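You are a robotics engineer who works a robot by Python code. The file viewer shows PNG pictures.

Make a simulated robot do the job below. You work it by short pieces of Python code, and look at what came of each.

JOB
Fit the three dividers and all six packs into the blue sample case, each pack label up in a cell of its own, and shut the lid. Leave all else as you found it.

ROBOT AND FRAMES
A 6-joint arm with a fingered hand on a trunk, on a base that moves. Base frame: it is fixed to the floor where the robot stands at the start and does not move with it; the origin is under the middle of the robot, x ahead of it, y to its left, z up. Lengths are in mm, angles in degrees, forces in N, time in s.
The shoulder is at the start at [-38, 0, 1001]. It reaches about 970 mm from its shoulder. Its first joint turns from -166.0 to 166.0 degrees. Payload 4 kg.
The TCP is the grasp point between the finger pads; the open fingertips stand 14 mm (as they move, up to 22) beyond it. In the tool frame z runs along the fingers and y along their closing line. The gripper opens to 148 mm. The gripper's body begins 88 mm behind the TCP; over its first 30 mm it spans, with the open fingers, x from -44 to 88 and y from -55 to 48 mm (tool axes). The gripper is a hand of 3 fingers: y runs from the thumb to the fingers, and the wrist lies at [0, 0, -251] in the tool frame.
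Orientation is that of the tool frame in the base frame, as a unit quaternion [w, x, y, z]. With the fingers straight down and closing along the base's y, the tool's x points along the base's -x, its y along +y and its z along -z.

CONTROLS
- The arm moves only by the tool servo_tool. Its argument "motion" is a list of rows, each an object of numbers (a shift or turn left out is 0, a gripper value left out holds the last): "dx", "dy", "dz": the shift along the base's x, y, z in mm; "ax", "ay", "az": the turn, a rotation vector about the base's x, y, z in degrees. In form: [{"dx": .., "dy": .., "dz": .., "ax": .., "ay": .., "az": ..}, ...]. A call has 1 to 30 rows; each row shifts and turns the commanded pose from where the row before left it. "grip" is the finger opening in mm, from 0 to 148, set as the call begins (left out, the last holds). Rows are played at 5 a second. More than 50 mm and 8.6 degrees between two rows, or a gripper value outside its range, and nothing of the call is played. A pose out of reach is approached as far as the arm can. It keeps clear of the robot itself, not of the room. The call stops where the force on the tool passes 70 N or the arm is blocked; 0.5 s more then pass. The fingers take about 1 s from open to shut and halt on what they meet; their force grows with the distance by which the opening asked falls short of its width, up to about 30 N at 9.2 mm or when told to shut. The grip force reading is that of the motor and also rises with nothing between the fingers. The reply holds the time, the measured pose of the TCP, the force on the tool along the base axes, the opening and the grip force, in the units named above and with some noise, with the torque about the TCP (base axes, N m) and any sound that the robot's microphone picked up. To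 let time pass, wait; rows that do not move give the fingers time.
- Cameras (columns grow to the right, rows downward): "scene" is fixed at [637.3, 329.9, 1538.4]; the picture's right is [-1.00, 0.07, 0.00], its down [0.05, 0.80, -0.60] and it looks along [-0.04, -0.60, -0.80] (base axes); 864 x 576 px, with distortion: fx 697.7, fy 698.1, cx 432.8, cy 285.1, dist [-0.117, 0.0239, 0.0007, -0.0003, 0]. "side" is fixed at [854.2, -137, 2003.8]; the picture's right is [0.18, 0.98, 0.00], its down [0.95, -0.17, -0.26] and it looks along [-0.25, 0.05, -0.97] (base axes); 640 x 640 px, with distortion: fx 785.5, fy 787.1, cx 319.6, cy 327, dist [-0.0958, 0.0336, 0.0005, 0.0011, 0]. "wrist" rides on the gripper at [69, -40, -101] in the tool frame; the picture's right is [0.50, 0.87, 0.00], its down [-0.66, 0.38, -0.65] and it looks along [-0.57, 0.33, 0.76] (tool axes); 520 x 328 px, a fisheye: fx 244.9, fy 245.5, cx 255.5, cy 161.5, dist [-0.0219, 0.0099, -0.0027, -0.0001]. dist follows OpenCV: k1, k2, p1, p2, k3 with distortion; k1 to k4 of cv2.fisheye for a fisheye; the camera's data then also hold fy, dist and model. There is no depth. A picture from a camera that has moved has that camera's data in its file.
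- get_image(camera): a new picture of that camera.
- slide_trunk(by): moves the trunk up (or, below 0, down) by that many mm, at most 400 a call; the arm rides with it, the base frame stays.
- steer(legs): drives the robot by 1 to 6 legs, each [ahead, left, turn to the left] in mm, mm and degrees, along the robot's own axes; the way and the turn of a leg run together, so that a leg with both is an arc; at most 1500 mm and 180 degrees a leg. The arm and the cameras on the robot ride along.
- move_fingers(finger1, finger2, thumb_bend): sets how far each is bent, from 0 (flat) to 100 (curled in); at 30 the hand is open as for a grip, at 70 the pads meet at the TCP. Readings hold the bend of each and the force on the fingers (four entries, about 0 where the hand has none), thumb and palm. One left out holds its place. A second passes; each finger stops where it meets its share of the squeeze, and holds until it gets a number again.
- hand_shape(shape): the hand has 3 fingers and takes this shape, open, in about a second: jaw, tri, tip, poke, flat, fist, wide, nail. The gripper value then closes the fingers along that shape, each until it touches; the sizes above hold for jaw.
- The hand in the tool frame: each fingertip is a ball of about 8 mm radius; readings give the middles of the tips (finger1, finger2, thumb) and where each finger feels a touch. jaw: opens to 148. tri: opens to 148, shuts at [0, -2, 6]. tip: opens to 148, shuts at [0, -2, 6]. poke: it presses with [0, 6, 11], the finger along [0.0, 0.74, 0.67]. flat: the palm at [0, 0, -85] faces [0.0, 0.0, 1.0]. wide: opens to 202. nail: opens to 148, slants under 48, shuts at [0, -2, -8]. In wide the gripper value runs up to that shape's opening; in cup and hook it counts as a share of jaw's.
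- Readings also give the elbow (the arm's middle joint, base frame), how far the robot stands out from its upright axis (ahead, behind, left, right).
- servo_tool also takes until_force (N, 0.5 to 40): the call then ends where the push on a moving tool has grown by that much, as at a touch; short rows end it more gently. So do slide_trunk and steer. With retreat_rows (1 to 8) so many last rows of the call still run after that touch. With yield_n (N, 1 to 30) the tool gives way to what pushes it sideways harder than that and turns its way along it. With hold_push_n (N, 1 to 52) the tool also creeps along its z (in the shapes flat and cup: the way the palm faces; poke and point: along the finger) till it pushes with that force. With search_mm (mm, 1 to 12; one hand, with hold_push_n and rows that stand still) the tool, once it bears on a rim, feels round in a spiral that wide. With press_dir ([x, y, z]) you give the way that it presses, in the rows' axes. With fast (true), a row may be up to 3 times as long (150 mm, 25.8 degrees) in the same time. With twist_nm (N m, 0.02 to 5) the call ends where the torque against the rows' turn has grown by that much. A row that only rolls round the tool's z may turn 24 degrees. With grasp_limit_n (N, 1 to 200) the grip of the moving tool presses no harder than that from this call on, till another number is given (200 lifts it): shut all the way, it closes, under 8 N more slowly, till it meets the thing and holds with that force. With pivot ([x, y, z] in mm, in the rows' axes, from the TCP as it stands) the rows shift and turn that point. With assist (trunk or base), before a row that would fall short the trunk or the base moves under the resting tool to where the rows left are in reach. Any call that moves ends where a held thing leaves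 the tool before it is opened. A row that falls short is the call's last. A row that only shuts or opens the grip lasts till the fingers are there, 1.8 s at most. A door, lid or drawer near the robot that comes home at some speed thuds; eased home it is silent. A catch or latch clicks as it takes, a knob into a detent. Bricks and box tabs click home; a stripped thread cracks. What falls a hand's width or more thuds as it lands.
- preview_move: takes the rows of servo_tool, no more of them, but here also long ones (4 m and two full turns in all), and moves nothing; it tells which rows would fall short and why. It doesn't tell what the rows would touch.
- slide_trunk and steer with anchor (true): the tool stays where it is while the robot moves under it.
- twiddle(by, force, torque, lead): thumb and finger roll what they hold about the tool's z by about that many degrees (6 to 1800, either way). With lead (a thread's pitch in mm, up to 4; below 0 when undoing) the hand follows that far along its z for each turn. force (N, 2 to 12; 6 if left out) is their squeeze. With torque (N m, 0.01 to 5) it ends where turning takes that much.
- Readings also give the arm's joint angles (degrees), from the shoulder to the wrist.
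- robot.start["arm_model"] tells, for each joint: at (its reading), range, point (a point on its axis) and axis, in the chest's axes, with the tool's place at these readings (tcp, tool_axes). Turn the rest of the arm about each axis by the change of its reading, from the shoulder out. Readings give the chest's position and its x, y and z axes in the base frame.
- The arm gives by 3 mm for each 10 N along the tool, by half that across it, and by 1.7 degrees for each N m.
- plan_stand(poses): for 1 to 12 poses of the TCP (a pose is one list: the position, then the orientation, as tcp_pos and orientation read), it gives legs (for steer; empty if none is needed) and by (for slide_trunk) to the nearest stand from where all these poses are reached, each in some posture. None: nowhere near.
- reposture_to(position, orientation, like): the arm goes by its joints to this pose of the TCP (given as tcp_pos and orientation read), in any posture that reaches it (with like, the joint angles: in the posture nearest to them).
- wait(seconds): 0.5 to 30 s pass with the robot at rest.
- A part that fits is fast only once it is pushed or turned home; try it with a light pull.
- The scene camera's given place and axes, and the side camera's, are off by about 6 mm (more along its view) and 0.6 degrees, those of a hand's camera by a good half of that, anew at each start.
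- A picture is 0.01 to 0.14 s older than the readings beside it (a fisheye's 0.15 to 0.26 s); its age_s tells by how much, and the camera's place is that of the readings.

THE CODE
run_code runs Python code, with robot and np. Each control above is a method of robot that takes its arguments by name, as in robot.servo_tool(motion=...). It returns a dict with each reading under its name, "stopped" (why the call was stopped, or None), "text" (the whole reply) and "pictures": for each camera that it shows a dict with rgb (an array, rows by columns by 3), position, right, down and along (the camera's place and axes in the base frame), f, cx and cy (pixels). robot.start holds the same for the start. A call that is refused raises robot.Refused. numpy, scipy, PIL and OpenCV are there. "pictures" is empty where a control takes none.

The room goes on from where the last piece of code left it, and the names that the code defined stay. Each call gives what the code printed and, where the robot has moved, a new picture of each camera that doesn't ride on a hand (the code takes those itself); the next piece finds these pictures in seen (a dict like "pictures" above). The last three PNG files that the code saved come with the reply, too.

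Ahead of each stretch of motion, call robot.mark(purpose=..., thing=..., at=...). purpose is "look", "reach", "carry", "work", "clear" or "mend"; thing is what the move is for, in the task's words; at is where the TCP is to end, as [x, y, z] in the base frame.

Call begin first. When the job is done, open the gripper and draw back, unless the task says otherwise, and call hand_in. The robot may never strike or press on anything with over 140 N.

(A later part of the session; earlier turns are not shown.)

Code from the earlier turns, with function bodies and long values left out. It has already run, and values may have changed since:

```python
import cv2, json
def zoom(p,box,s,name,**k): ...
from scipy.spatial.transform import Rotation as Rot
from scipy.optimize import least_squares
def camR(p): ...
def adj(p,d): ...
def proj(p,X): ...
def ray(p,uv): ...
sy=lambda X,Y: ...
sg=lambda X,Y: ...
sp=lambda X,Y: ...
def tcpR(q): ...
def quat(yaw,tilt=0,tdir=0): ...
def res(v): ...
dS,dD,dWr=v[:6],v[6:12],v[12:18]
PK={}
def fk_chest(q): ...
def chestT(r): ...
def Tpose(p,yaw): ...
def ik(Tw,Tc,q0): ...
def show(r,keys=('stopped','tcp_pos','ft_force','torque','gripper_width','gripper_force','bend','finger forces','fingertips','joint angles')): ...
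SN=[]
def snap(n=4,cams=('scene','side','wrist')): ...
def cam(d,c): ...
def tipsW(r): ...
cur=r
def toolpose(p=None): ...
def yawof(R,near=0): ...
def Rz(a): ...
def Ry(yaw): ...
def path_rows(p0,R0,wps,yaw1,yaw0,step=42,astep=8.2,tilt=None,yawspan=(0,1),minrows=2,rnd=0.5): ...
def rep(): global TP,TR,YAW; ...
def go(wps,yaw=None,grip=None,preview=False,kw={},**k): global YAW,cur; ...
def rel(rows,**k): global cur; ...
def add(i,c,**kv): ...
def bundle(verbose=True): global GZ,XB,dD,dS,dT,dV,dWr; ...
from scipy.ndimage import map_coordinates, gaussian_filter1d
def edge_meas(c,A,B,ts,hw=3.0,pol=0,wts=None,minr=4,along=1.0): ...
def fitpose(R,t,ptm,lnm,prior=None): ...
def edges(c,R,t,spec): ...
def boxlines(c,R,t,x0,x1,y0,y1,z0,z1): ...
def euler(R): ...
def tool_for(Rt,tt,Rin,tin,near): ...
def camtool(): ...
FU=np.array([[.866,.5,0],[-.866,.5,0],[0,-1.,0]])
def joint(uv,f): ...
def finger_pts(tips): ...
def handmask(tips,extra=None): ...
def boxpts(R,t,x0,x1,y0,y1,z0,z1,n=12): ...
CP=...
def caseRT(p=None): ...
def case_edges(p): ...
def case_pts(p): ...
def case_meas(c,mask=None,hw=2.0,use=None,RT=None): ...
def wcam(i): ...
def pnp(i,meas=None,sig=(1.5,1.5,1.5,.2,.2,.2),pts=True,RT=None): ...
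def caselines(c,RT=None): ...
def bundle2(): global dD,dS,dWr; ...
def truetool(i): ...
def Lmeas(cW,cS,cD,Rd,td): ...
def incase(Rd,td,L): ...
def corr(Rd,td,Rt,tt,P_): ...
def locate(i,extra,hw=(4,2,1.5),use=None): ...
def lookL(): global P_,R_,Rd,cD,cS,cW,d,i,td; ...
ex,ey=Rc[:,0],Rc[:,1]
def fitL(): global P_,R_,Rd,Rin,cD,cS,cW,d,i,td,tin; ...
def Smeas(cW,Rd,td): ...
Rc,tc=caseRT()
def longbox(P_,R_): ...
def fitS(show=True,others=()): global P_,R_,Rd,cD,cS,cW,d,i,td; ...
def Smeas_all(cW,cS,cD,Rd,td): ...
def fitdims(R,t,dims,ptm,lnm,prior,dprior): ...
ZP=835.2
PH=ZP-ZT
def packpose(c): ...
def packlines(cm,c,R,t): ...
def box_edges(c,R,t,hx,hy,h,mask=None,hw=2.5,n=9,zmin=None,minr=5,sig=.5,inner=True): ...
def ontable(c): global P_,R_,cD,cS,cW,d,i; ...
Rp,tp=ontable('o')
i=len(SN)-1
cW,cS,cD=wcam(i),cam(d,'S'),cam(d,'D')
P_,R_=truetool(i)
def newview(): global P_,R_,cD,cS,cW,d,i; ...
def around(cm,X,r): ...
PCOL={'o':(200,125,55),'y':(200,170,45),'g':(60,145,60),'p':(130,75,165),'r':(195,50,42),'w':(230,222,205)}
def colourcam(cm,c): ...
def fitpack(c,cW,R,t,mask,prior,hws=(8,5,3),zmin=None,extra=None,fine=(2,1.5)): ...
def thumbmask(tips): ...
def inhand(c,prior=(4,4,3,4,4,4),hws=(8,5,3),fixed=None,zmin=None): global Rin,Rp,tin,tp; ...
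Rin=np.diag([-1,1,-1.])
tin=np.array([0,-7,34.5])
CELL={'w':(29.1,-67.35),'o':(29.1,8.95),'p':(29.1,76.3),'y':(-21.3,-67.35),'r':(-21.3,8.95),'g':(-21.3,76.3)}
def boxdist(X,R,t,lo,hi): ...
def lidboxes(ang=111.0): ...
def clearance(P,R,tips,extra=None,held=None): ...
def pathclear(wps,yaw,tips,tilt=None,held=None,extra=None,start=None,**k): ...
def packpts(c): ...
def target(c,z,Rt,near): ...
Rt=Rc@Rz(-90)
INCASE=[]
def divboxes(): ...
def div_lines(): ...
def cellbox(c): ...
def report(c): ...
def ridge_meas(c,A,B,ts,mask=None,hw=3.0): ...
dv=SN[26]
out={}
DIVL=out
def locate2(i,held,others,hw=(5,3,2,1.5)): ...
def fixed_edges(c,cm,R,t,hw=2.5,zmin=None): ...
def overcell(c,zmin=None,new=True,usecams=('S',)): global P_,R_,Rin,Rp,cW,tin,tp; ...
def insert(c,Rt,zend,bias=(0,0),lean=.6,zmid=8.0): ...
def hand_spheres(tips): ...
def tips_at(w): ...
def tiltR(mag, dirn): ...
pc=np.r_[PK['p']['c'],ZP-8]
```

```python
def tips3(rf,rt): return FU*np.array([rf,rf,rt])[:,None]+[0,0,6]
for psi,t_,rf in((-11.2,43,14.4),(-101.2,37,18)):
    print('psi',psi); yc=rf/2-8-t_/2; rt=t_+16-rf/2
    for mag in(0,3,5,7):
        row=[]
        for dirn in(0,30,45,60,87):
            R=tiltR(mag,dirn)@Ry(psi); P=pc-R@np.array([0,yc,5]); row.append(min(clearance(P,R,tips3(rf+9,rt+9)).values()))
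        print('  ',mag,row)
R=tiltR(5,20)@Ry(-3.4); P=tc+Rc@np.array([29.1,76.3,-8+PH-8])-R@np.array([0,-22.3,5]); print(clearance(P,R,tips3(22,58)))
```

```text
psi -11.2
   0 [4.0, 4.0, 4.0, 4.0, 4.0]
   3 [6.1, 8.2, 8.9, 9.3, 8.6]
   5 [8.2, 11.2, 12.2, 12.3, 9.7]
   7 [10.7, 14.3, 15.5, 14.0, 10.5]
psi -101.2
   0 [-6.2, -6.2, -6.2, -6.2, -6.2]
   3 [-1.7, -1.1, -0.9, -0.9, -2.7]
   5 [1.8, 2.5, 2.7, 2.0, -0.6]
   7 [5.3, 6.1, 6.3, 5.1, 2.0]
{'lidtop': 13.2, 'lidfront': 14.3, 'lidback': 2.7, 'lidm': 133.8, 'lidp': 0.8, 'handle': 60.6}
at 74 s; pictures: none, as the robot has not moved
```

```python
rel([[-.4,0,-1.5],[0,0,-1]],until_force=2)
robot.mark(purpose='clear',thing='BUCKLES pack',at=[715,-15,890])
rel([[0,0,0],[0,0,0]],grip=60)
INCASE.append('o')
yp=PK['p']['yaw']-90; tlp=np.degrees(Rot.from_matrix(tiltR(3,75)).as_rotvec()); Rg=tiltR(3,75)@Ry(yp)
gp=pc-Rg@np.array([0,-22.3,5]); pre=gp+[4,10,42]; print(gp)
wp=[TP+[-8,0,45],[690,70,900],[730,200,900],[835,185,895],pre]
pathclear(wp,yp,tips_at(60),tlp,yawspan=(.15,.8))
newview()
zoom(cS,(280,380,420,500),8,'b.png',gain=1.3)
```

```text
t 75.2 stop: None | TP [729.36 -24.45 847.21] yaw -92.61 ztilt [-2.43  0.68] | read [729.7, -24.1, 847.8] F [-0.8, 0.0, 1.2] T [0.01, 0.04, 0.06] w 43.2 gf 14.4
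   tips [[15.9, 16.1, 2.7], [-17.4, 16.1, 2.8], [0.3, -31.8, 5.8]] bend [64.0, 63.0, 57.0] ff [7.6, 7.5, 0.0, 0.0, 16.4, 0.0] q [-13.4, 20.8, 0.0, 99.9, -1.6, 50.5, 17.1]
   >> ['touch: [[16.5, 11.1, 3.7], [-15.8, 10.4, 4.3], [0.4, -26.3, 5.7]]', "joints allow a turn about the tool's z of: [150.0, -190.0]"]
t 76.5 stop: None | TP [729.29 -24.3  847.29] yaw -92.59 ztilt [-2.37  0.64] | read [729.7, -23.9, 847.9] F [0.06, 0.14, 0.29] T [-0.04, -0.03, 0.03] w 61.1 gf 0.1
   tips [[32.6, 19.3, 6.0], [-32.4, 18.5, 4.8], [0.2, -38.2, 6.0]] bend [54.0, 54.0, 53.0] ff [0.0, 1.2, 0.0, 0.1, 0.0, 0.0] q [-13.4, 20.8, 0.0, 99.9, -1.6, 50.5, 17.2]
   >> ['touch: [-, [-31.1, 20.1, 16.0], -]', "joints allow a turn about the tool's z of: [150.0, -190.0]"]
[830.34902334 115.05073852 831.02861074]
17 rows; least room {'lidtop': 6.1, 'lidfront': 6.1, 'lidback': -0.7, 'lidm': 50.5, 'lidp': 6.1, 'handle': 17.3}
at 77 s; pictures: scene, side, b.png
```

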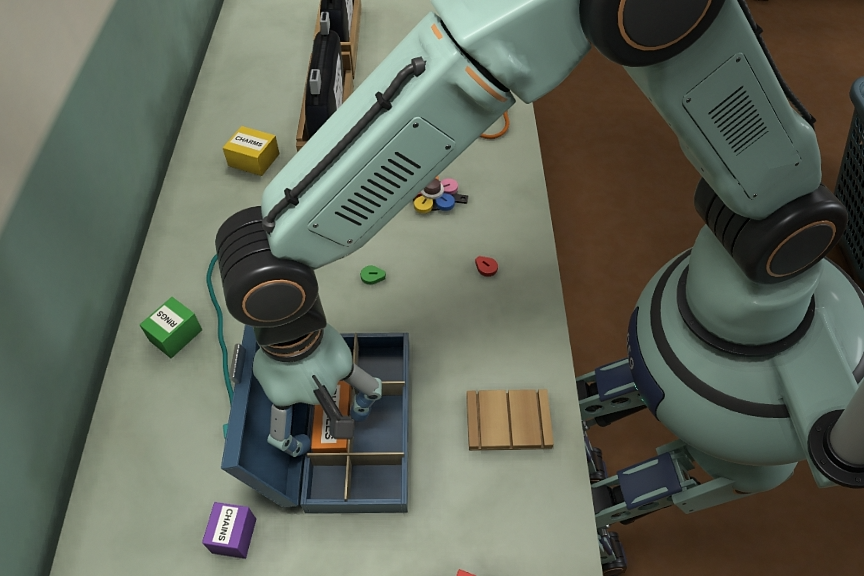

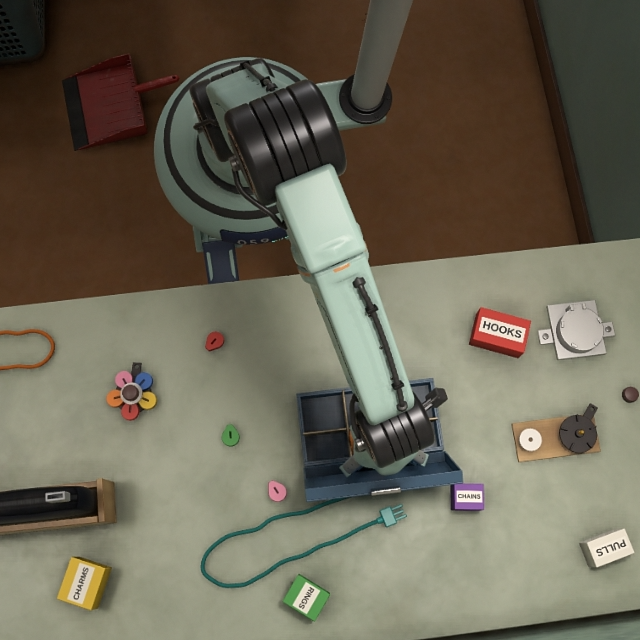

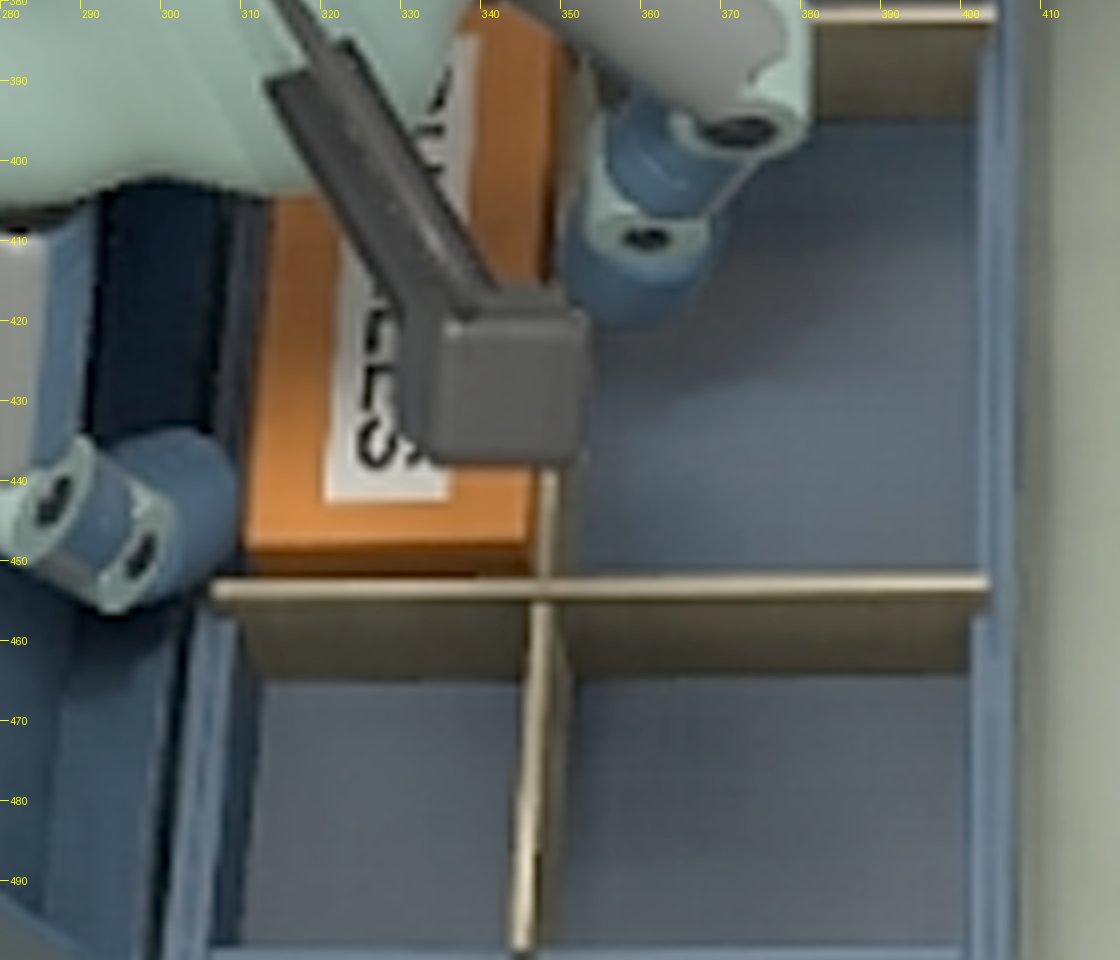

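```python
pre=gp+[16,14,40]
wp=[TP+[-8,0,45],[690,70,900],[730,205,900],[845,195,892],pre]
pathclear(wp,yp,tips_at(60),tlp,yawspan=(.15,.8))
pathclear([gp+[4,2,16],gp],yp,tips3(23,61),tlp,start=(pre,Rg),step=10)
def bend(r): return float(70-(r-8)/1.85)
def fingers(rf,rt):
    global cur
    cur=robot.move_fingers(finger1=bend(rf),finger2=bend(rf),thumb_bend=bend(rt)); rep()
robot.mark(purpose='reach',thing='CHAINS pack',at=[float(x) for x in pre])
go(wp,yaw=yp,tilt=tlp,yawspan=(.15,.8))
fingers(23,61)
newview(); Rp,tp=ontable('p')
zoom(cS,(150,400,350,576),5,'b.png',gain=1.3)
```

```text
17 rows; least room {'lidtop': 8.2, 'lidfront': 9.4, 'lidback': -0.6, 'lidm': 50.5, 'lidp': 18.8, 'handle': 17.4}
7 rows; least room {'lidtop': 8.9, 'lidfront': 8.9, 'lidback': 38.4, 'lidm': 185.3, 'lidp': 8.9, 'handle': 72.5}
t 80.3 stop: None | TP [846.65 128.52 870.85] yaw -11.21 ztilt [-1.04 -2.75] | read [845.9, 129.9, 872.1] F [0.1, -1.1, 0.4] T [0.0, 0.0, -0.01] w 60.2 gf 0.0
   tips [[32.6, 19.3, 6.0], [-32.3, 19.6, 5.4], [0.2, -38.2, 6.0]] bend [54.0, 54.0, 53.0] ff [0.0, 0.0, 0.0, 0.1, 0.0, 0.0] q [-26.0, 45.4, 0.0, 50.5, -7.1, 76.2, -51.1]
   >> ["joints allow a turn about the tool's z of: [220.0, -120.0]"]
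t 81.3 stop: None | TP [846.68 128.36 870.93] yaw -11.26 ztilt [-1.04 -2.8 ] | read [845.9, 129.8, 872.2] F [-0.08, -0.25, 0.09] T [0.02, 0.01, 0.01] w 63.0 gf 0.1
   tips [[21.2, 13.5, 5.9], [-21.4, 13.0, 6.4], [-0.5, -61.1, 6.4]] bend [60.0, 61.0, 43.0] ff [0.1, 0.1, 0.1, 0.1, 0.1, 0.0] q [-26.0, 45.5, 0.0, 50.5, -7.2, 76.3, -51.0]
pack n 61 rms 0.63 sd [0.08 0.11 0.26 0.05 0.05 0.33]
pack at [826.41  92.73 800.09] [78.87 -0.01  0.  ] was [826.  93.] 78.8
at 81 s; pictures: scene, side, a.png, b.png
```

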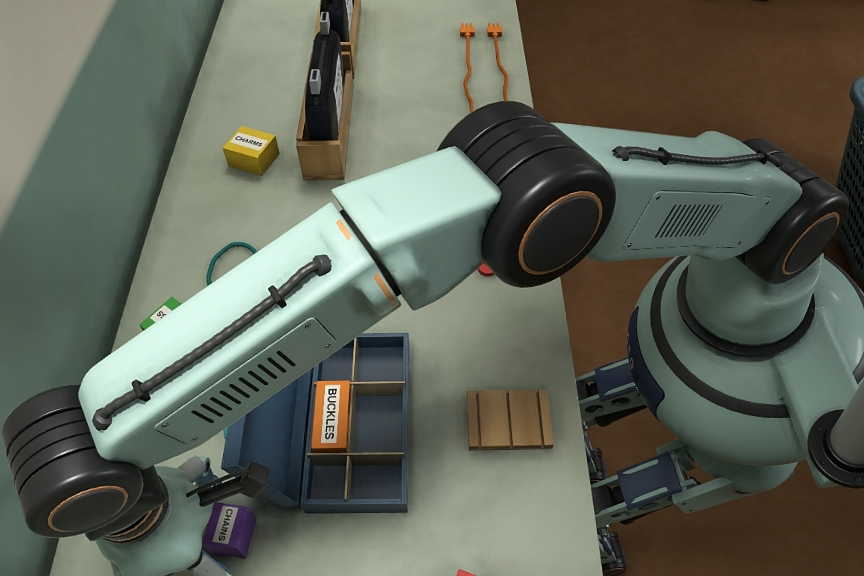

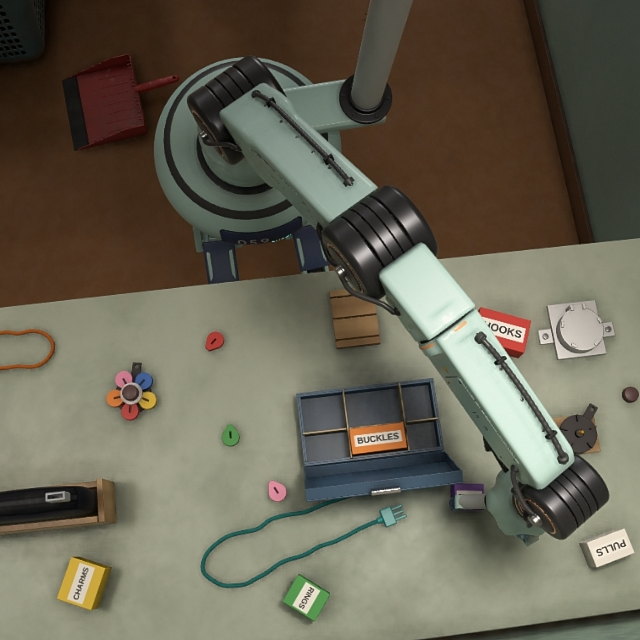

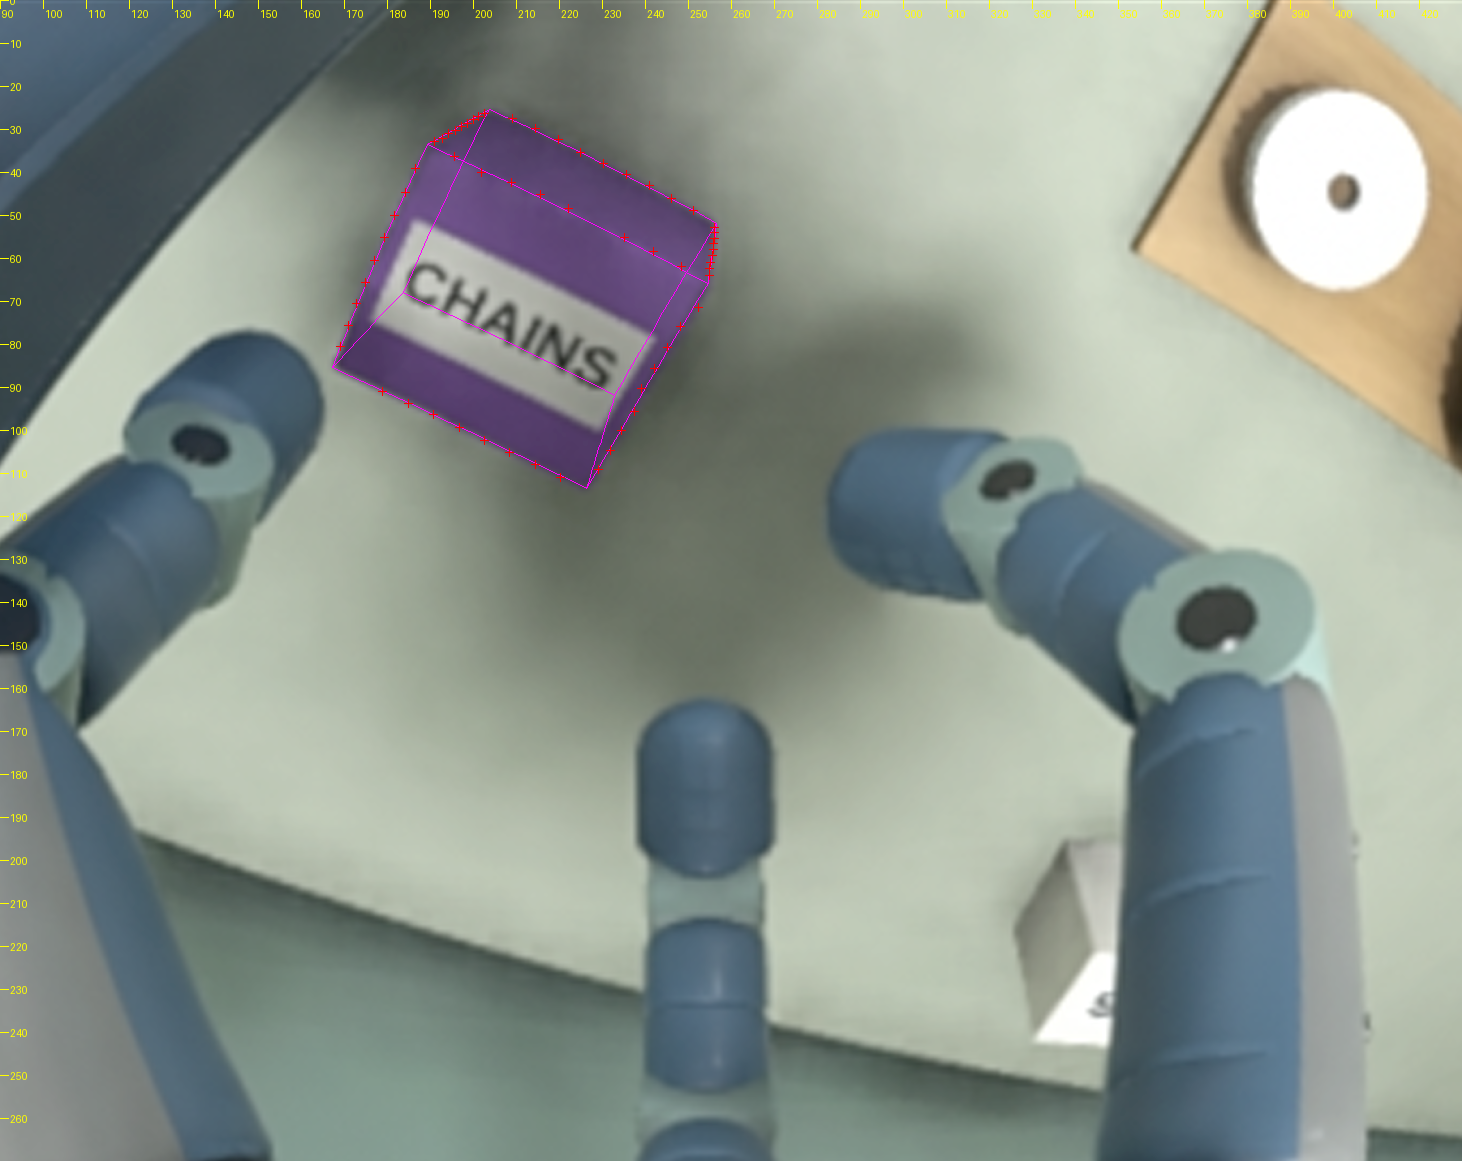

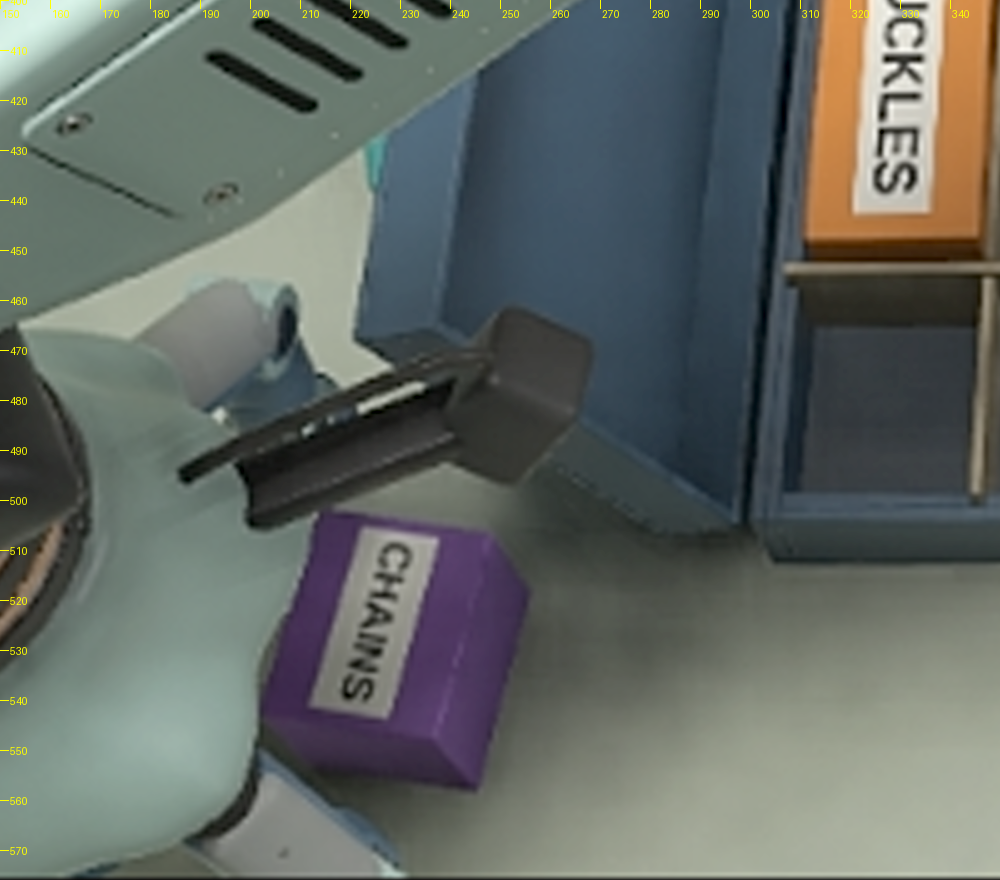

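```python
yp=euler(Rp)[0]-90; Rg=tiltR(3,75)@Ry(yp); gp=tp+[0,0,PH-8.5]-Rg@np.array([0,-22.3,5]); print(gp)
robot.mark(purpose='reach',thing='CHAINS pack',at=[float(x) for x in gp])
go([gp+[3,2,18],gp],yaw=yp,tilt=tlp,step=9,kw=dict(until_force=3,grasp_limit_n=10))
newview()
zoom(cW,(90,0,430,270),4.3,'a.png',gain=1.5,lines=packlines(cW,'p',Rp,tp))
zoom(cS,(150,400,350,576),5,'b.png',gain=1.3)
```

```text
[830.77790497 114.82992751 831.83307739]
t 83.8 stop: None | TP [831.46 116.14 830.8 ] yaw -11.18 ztilt [-0.53 -2.76] | read [831.2, 116.1, 829.9] F [-0.1, 0.2, -0.5] T [-0.02, 0.0, -0.01] w 62.3 gf 0.1
   tips [[21.2, 11.7, 6.1], [-21.4, 13.0, 6.4], [-0.5, -61.1, 6.4]] bend [61.0, 61.0, 43.0] ff [0.0, 0.0, 0.0, 0.0, 0.0, 0.1] q [-25.3, 43.1, 0.0, 61.8, -7.8, 66.9, -50.3]
   >> ["joints allow a turn about the tool's z of: [220.0, -120.0]"]
at 84 s; pictures: scene, side, a.png, b.png
```

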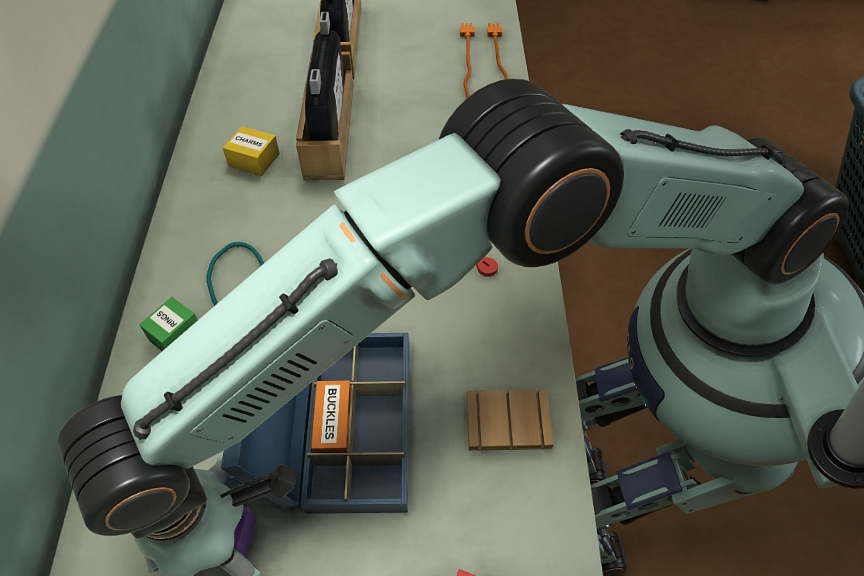

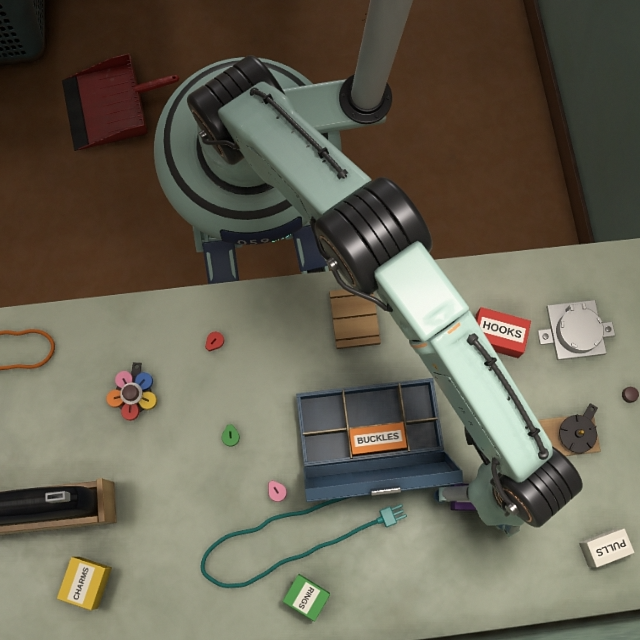

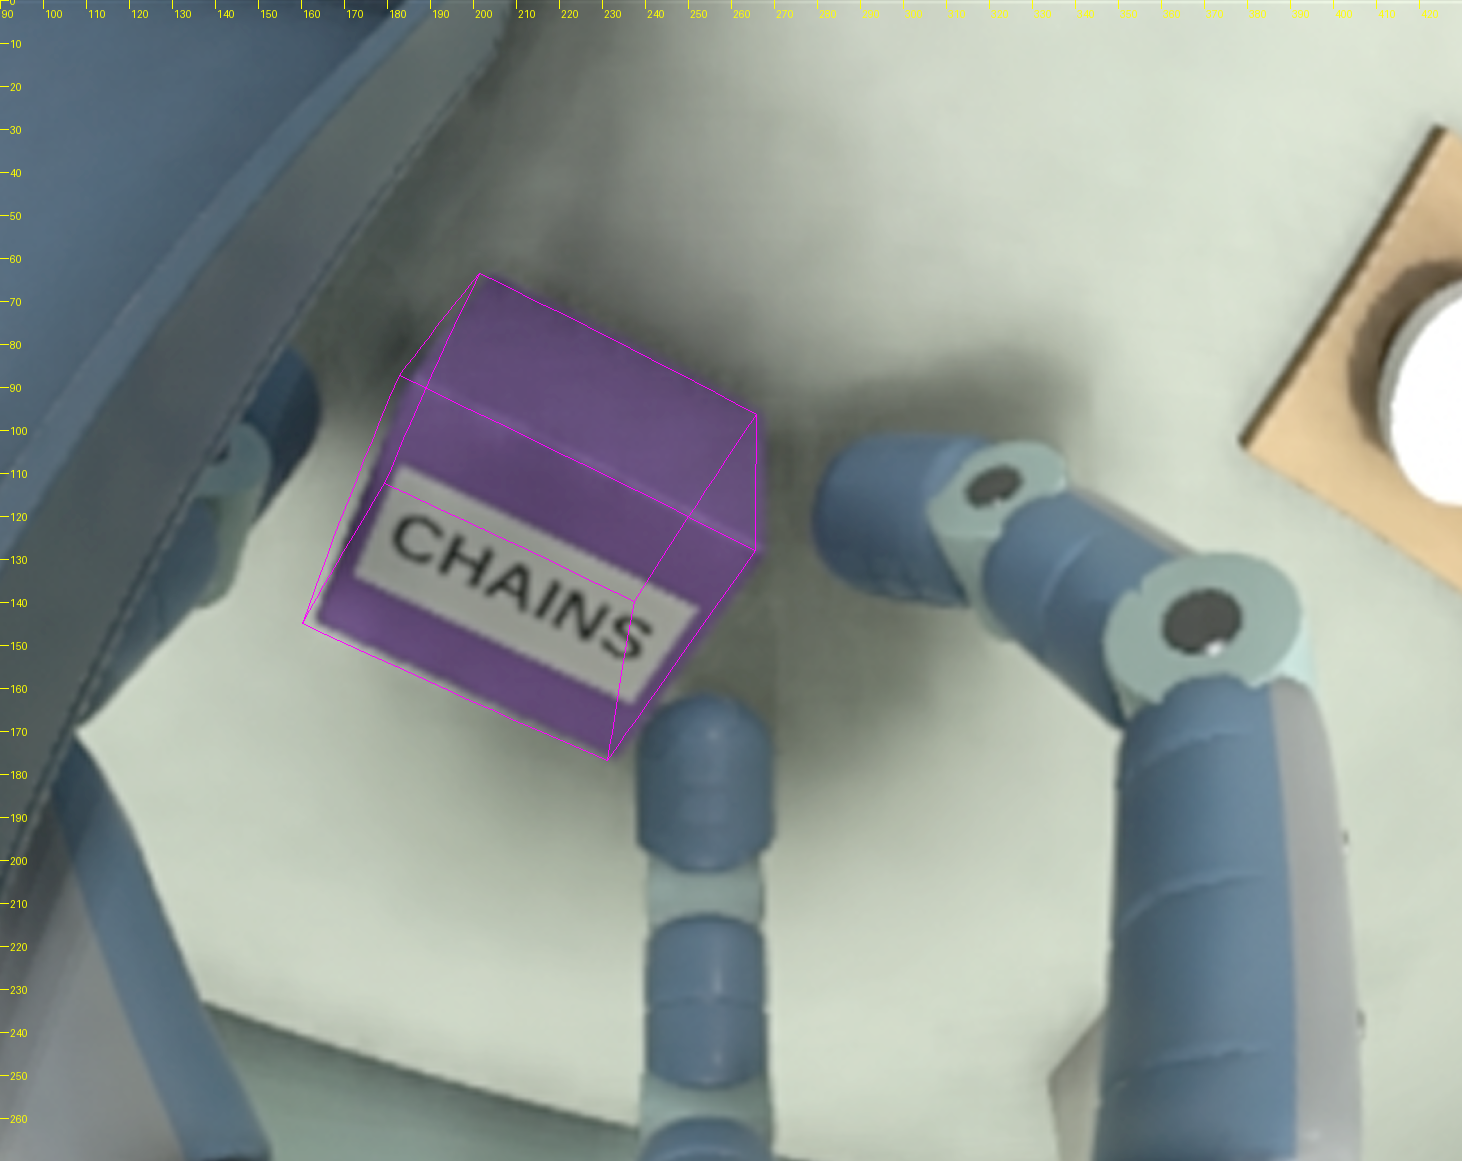

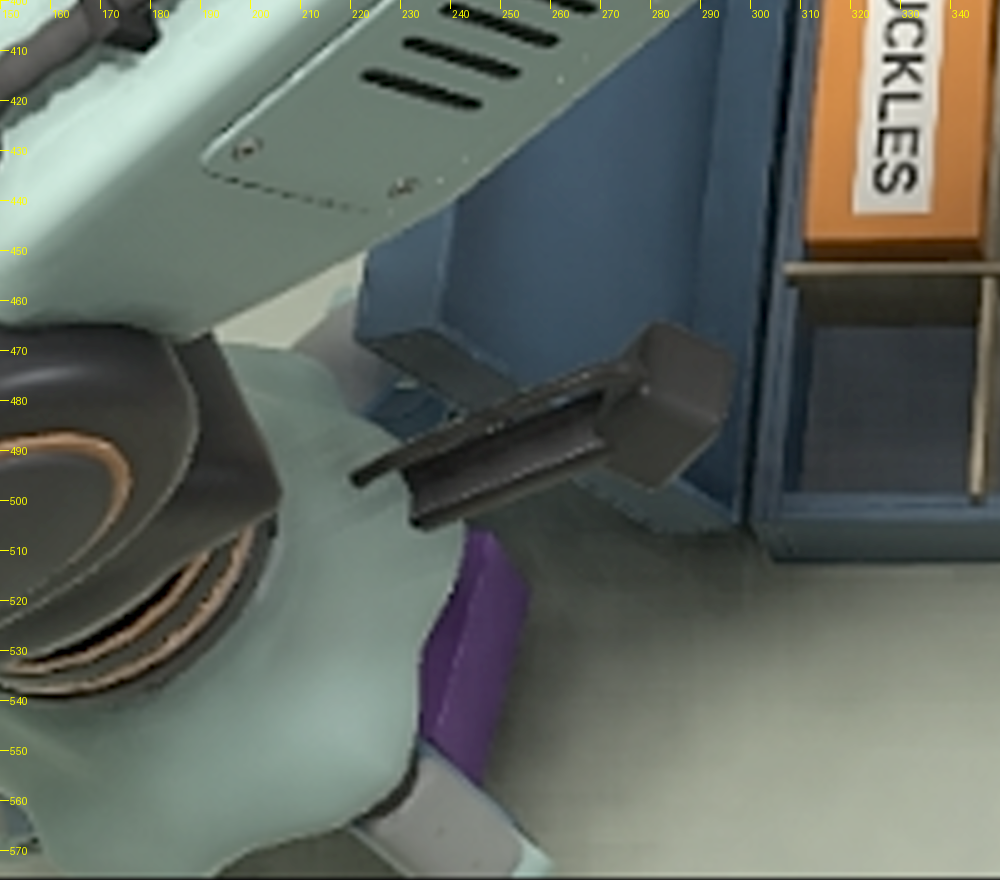

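```python
Rin=R_.T@Rp; tin=R_.T@(tp-P_)
cur=robot.move_fingers(finger1=71,finger2=71,thumb_bend=55); rep()
newview(); ln=inhand('p')
zoom(cW,(120,30,340,230),6,'a.png',gain=1.5,lines=packlines(cW,'p',Rp,tp),pts=[m[1] for m in ln])
```

```text
t 85.0 stop: None | TP [831.37 114.77 831.95] yaw -11.24 ztilt [-0.54 -2.87] | read [831.5, 115.4, 832.2] F [0.01, -0.47, 0.92] T [0.02, 0.0, 0.02] w 43.3 gf 6.7
   tips [[15.9, 12.3, 8.4], [-18.6, 11.9, 9.4], [-0.3, -43.9, 6.1]] bend [62.0, 62.0, 51.0] ff [3.1, 3.1, 0.0, 0.0, 7.2, 0.0] q [-25.3, 43.0, 0.0, 61.8, -7.8, 66.9, -50.3]
   >> ['touch: [[16.8, 6.0, 9.1], [-17.9, 6.2, 8.7], [-0.1, -38.2, 5.5]]']
pack n 41 rms 0.82 sd [0.28 0.21 0.37 0.28 0.61 0.58]
in tool [  0.42 -13.91  32.74] pack euler [81.25 -3.56  1.5 ] at [827.94  99.58 799.97]
at 85 s; pictures: scene, side, a.png
```

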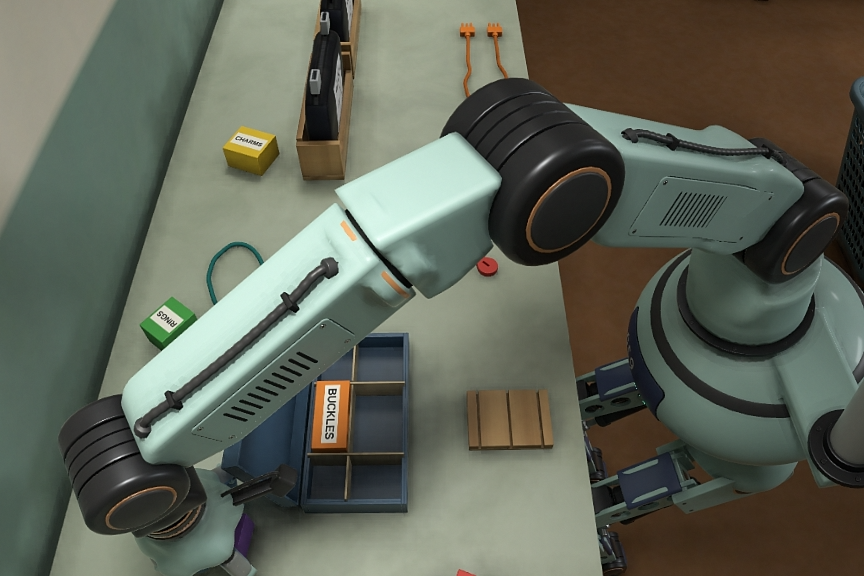

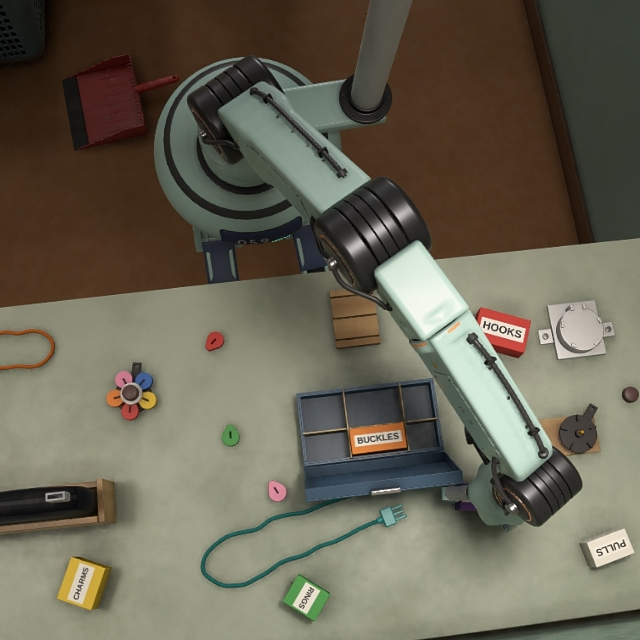

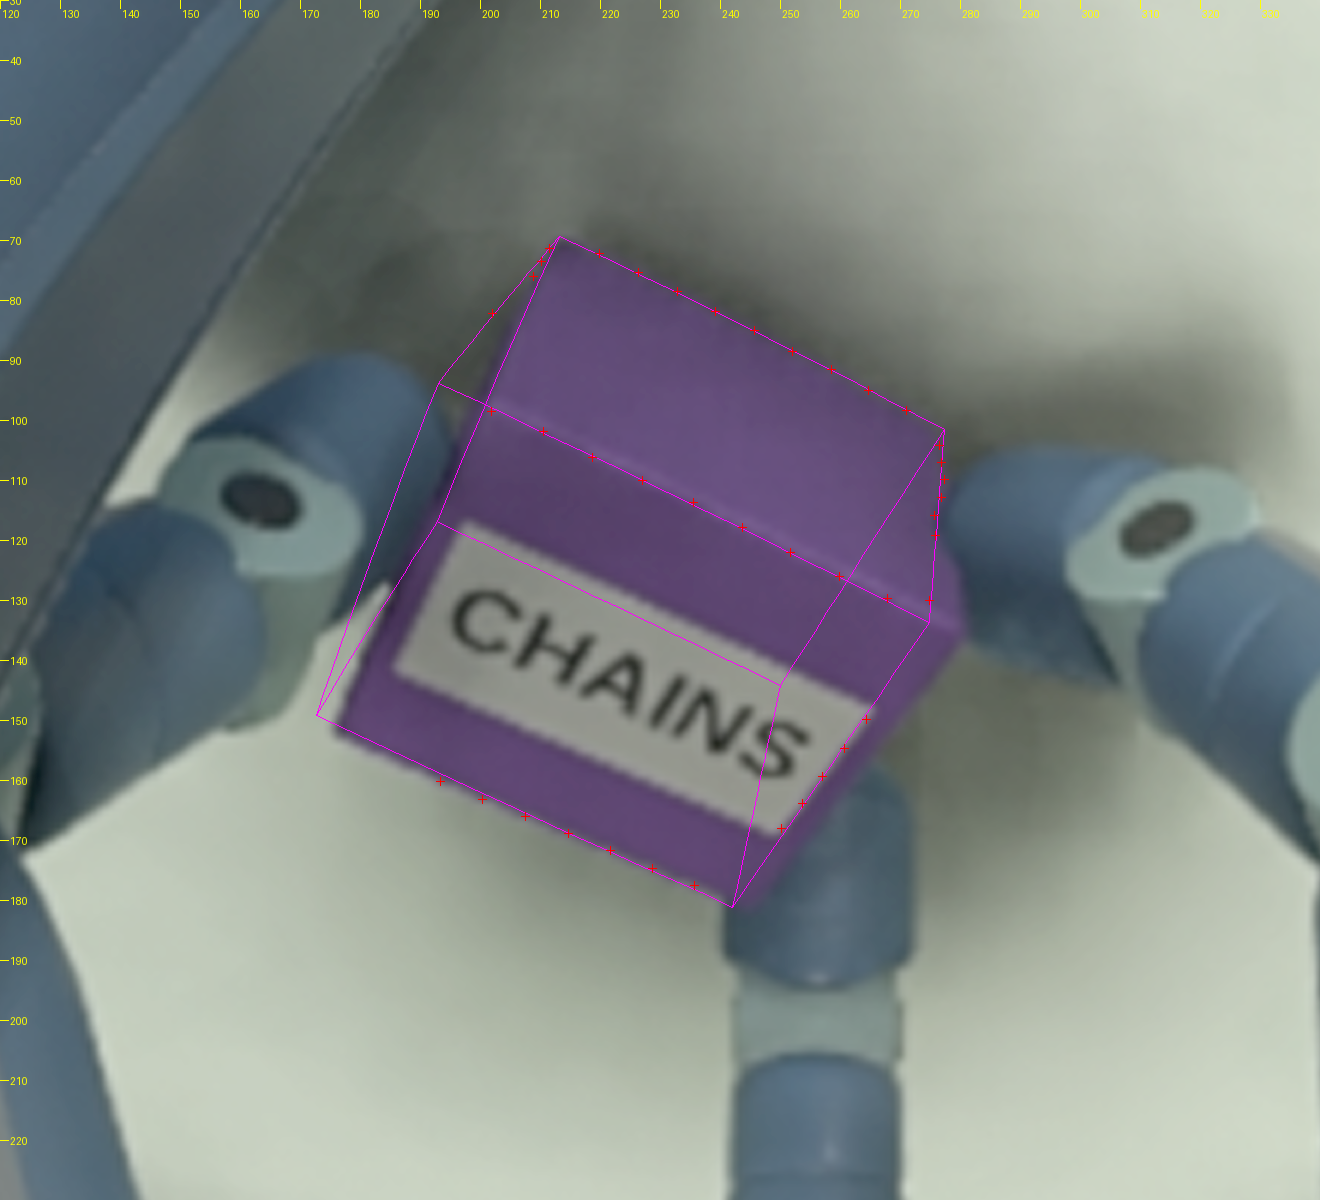

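```python
PCOL['p']=(100,70,128)
Rin=R_.T@Rz(yp+90); tin=np.array([0.4,-16,32.7])
robot.mark(purpose='carry',thing='CHAINS pack',at=[832,175,880])
rel([[0,0,4],[1,3,9],[2,10,14],[0,20,14],[-2,27,8]])
newview(); ln=inhand('p')
zoom(cW,(120,30,340,230),6,'a.png',gain=1.5,lines=packlines(cW,'p',Rp,tp),pts=[m[1] for m in ln])
```

```text
t 86.5 stop: None | TP [832.87 175.38 879.31] yaw -11.28 ztilt [-0.49 -2.88] | read [832.3, 176.1, 878.9] F [-0.7, -0.1, -0.3] T [0.04, -0.01, 0.0] w 43.3 gf 7.3
   tips [[17.0, 13.0, 9.5], [-17.7, 11.5, 10.5], [-0.3, -43.9, 6.1]] bend [62.0, 61.0, 51.0] ff [3.5, 3.4, 0.0, 0.0, 6.9, 0.0] q [-30.5, 47.1, 0.0, 46.5, -8.1, 78.8, -46.6]
   >> ['touch: [[16.0, 6.3, 9.6], [-17.5, 5.7, 9.6], [-0.7, -36.2, 7.2]]', "joints allow a turn about the tool's z of: [220.0, -120.0]"]
pack n 54 rms 0.52 sd [0.14 0.19 0.25 0.26 0.42 0.37]
in tool [  0.69 -15.42  32.92] pack euler [77.46  4.38  2.15] at [828.9  158.76 847.22]
at 86 s; pictures: scene, side, a.png
```

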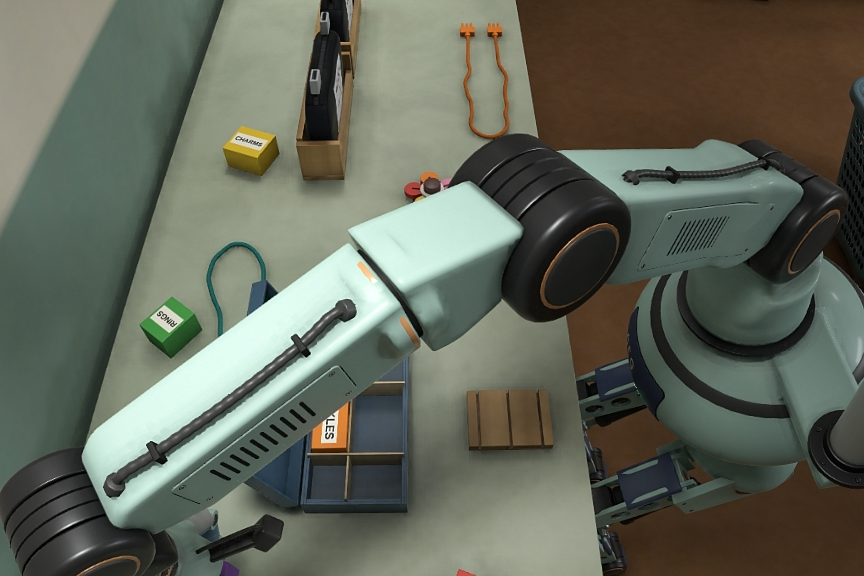

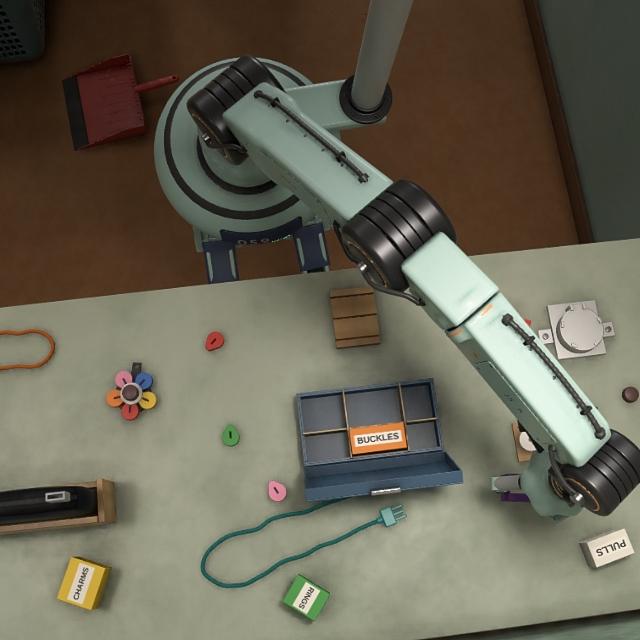

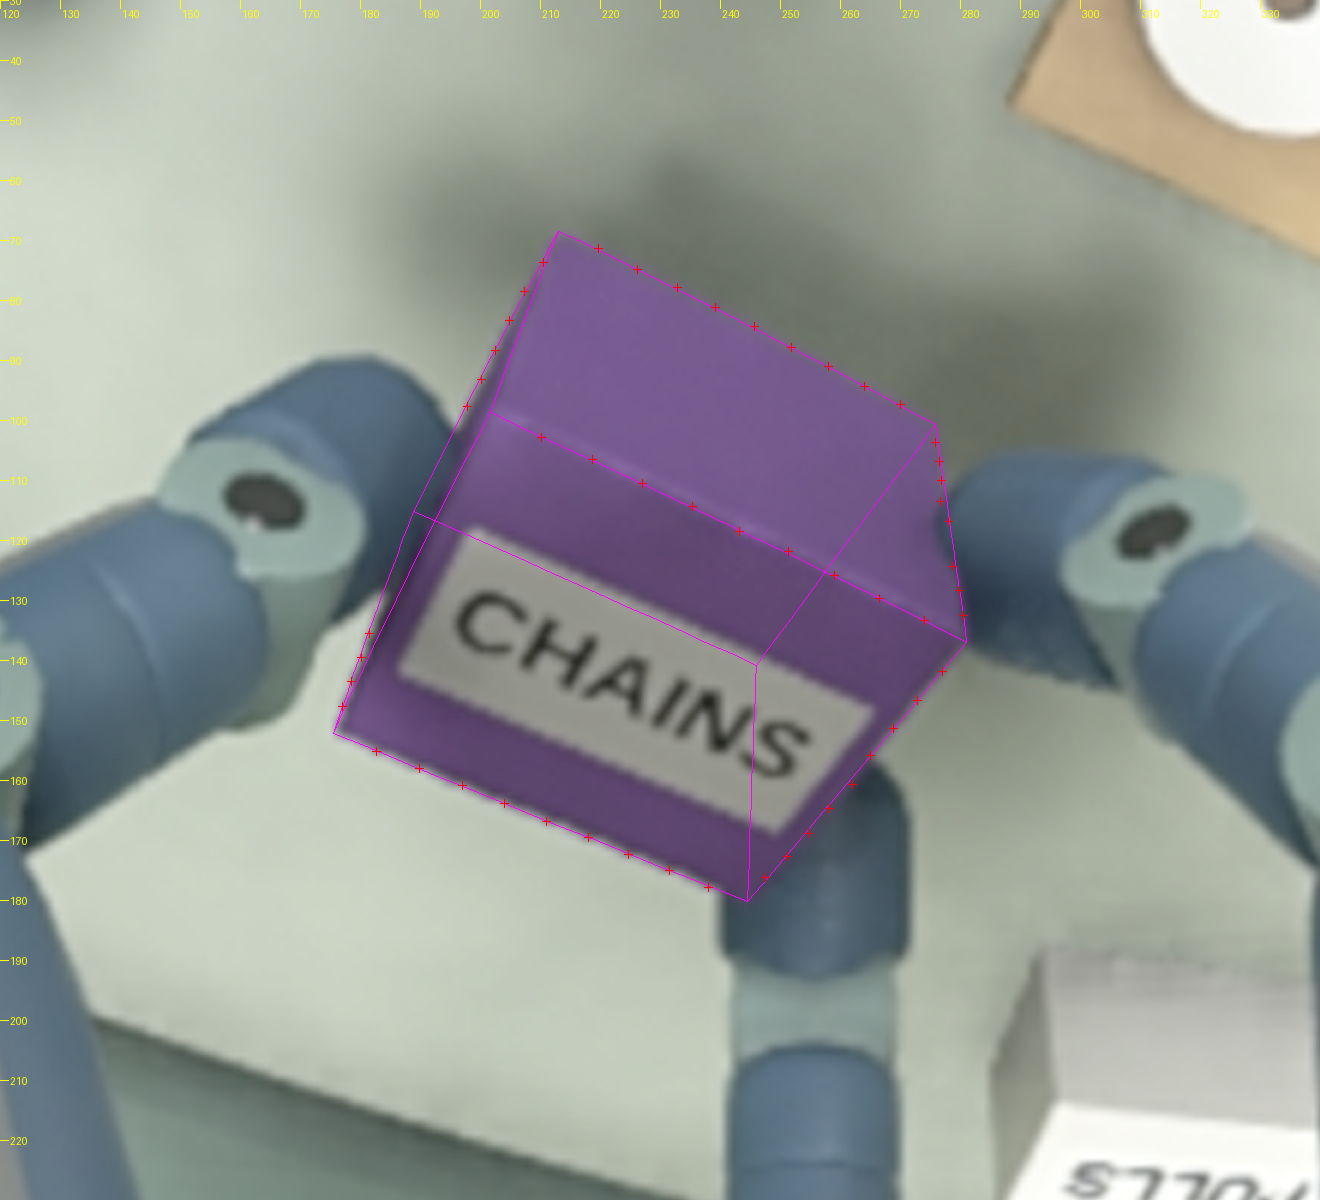

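```python
Rt=Rc@Rz(90)
p,y,tl=target('p',-8,Rt,0); print(p,y,tl,clearance(p,Rot.from_rotvec(np.radians(tl)).as_matrix()@Ry(y),cur['fingertips']))
p,y,tl=target('p',11.5,Rt,0)
wp=[[712,178,888],[712,75,884],p]
pathclear(wp,y,cur['fingertips'],tl,packpts('p'),step=34)
robot.mark(purpose='carry',thing='CHAINS pack',at=[float(x) for x in p])
go(wp,yaw=y,tilt=tl,step=34)
overcell('p')
```

```text
[724.08812379  60.0726387  851.81912083] -2.140402963695358 [ 1.32025746 -2.37439545  0.02855393] {'lidtop': 15.9, 'lidfront': 22.4, 'lidback': 2.9, 'lidm': 131.4, 'lidp': 0.7, 'handle': 60.3}
9 rows; least room {'lidtop': 22.7, 'lidfront': 18.3, 'lidback': 9.7, 'lidm': 133.9, 'lidp': 7.5, 'handle': 65.4}
t 88.7 stop: None | TP [722.71  60.13 871.33] yaw -1.77 ztilt [2.35 1.37] | read [721.9, 61.0, 870.0] F [-0.6, 1.1, -0.7] T [0.03, 0.01, -0.02] w 43.3 gf 6.5
   tips [[17.0, 13.0, 9.5], [-17.7, 11.5, 10.5], [-0.3, -43.9, 6.1]] bend [62.0, 61.0, 51.0] ff [3.4, 3.4, 0.1, 0.1, 6.9, 0.1] q [-23.9, 19.2, 0.0, 99.0, -5.7, 49.0, -60.9]
   >> ['touch: [[17.1, 6.9, 9.1], [-17.5, 5.9, 9.7], [-0.3, -37.1, 5.5]]', "joints allow a turn about the tool's z of: [230.0, -110.0]"]
pack n 52 rms 0.61 sd [0.14 0.19 0.24 0.26 0.39 0.36]
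in tool [  1.17 -15.44  32.18] pack euler [87.48 -0.43  0.36] at [722.4   45.51 838.75]
view 36 n 37 rms 0.31 dV [ 0.15 -0.43  0.5  -0.01 -0.01 -0.09] sd [0.4  0.39 0.43]
pack bottom in case frame [27.32 76.35 11.59] off cell [-1.78  0.05] yaw 90.93 lean(x,y) [ 0.32 -0.37]
pack n 67 rms 1.62 sd [0.12 0.16 0.19 0.26 0.33 0.29]
in tool [  0.9  -15.37  32.7 ] pack euler [87.04 -0.1   0.42] at [722.72  45.68 837.62]
pack bottom in case frame [27.62 76.44 11.09] off cell [-1.48  0.14] yaw 90.43 lean(x,y) [ 0.42 -0.09]
at 89 s; pictures: scene, side, a.png, b.png
```

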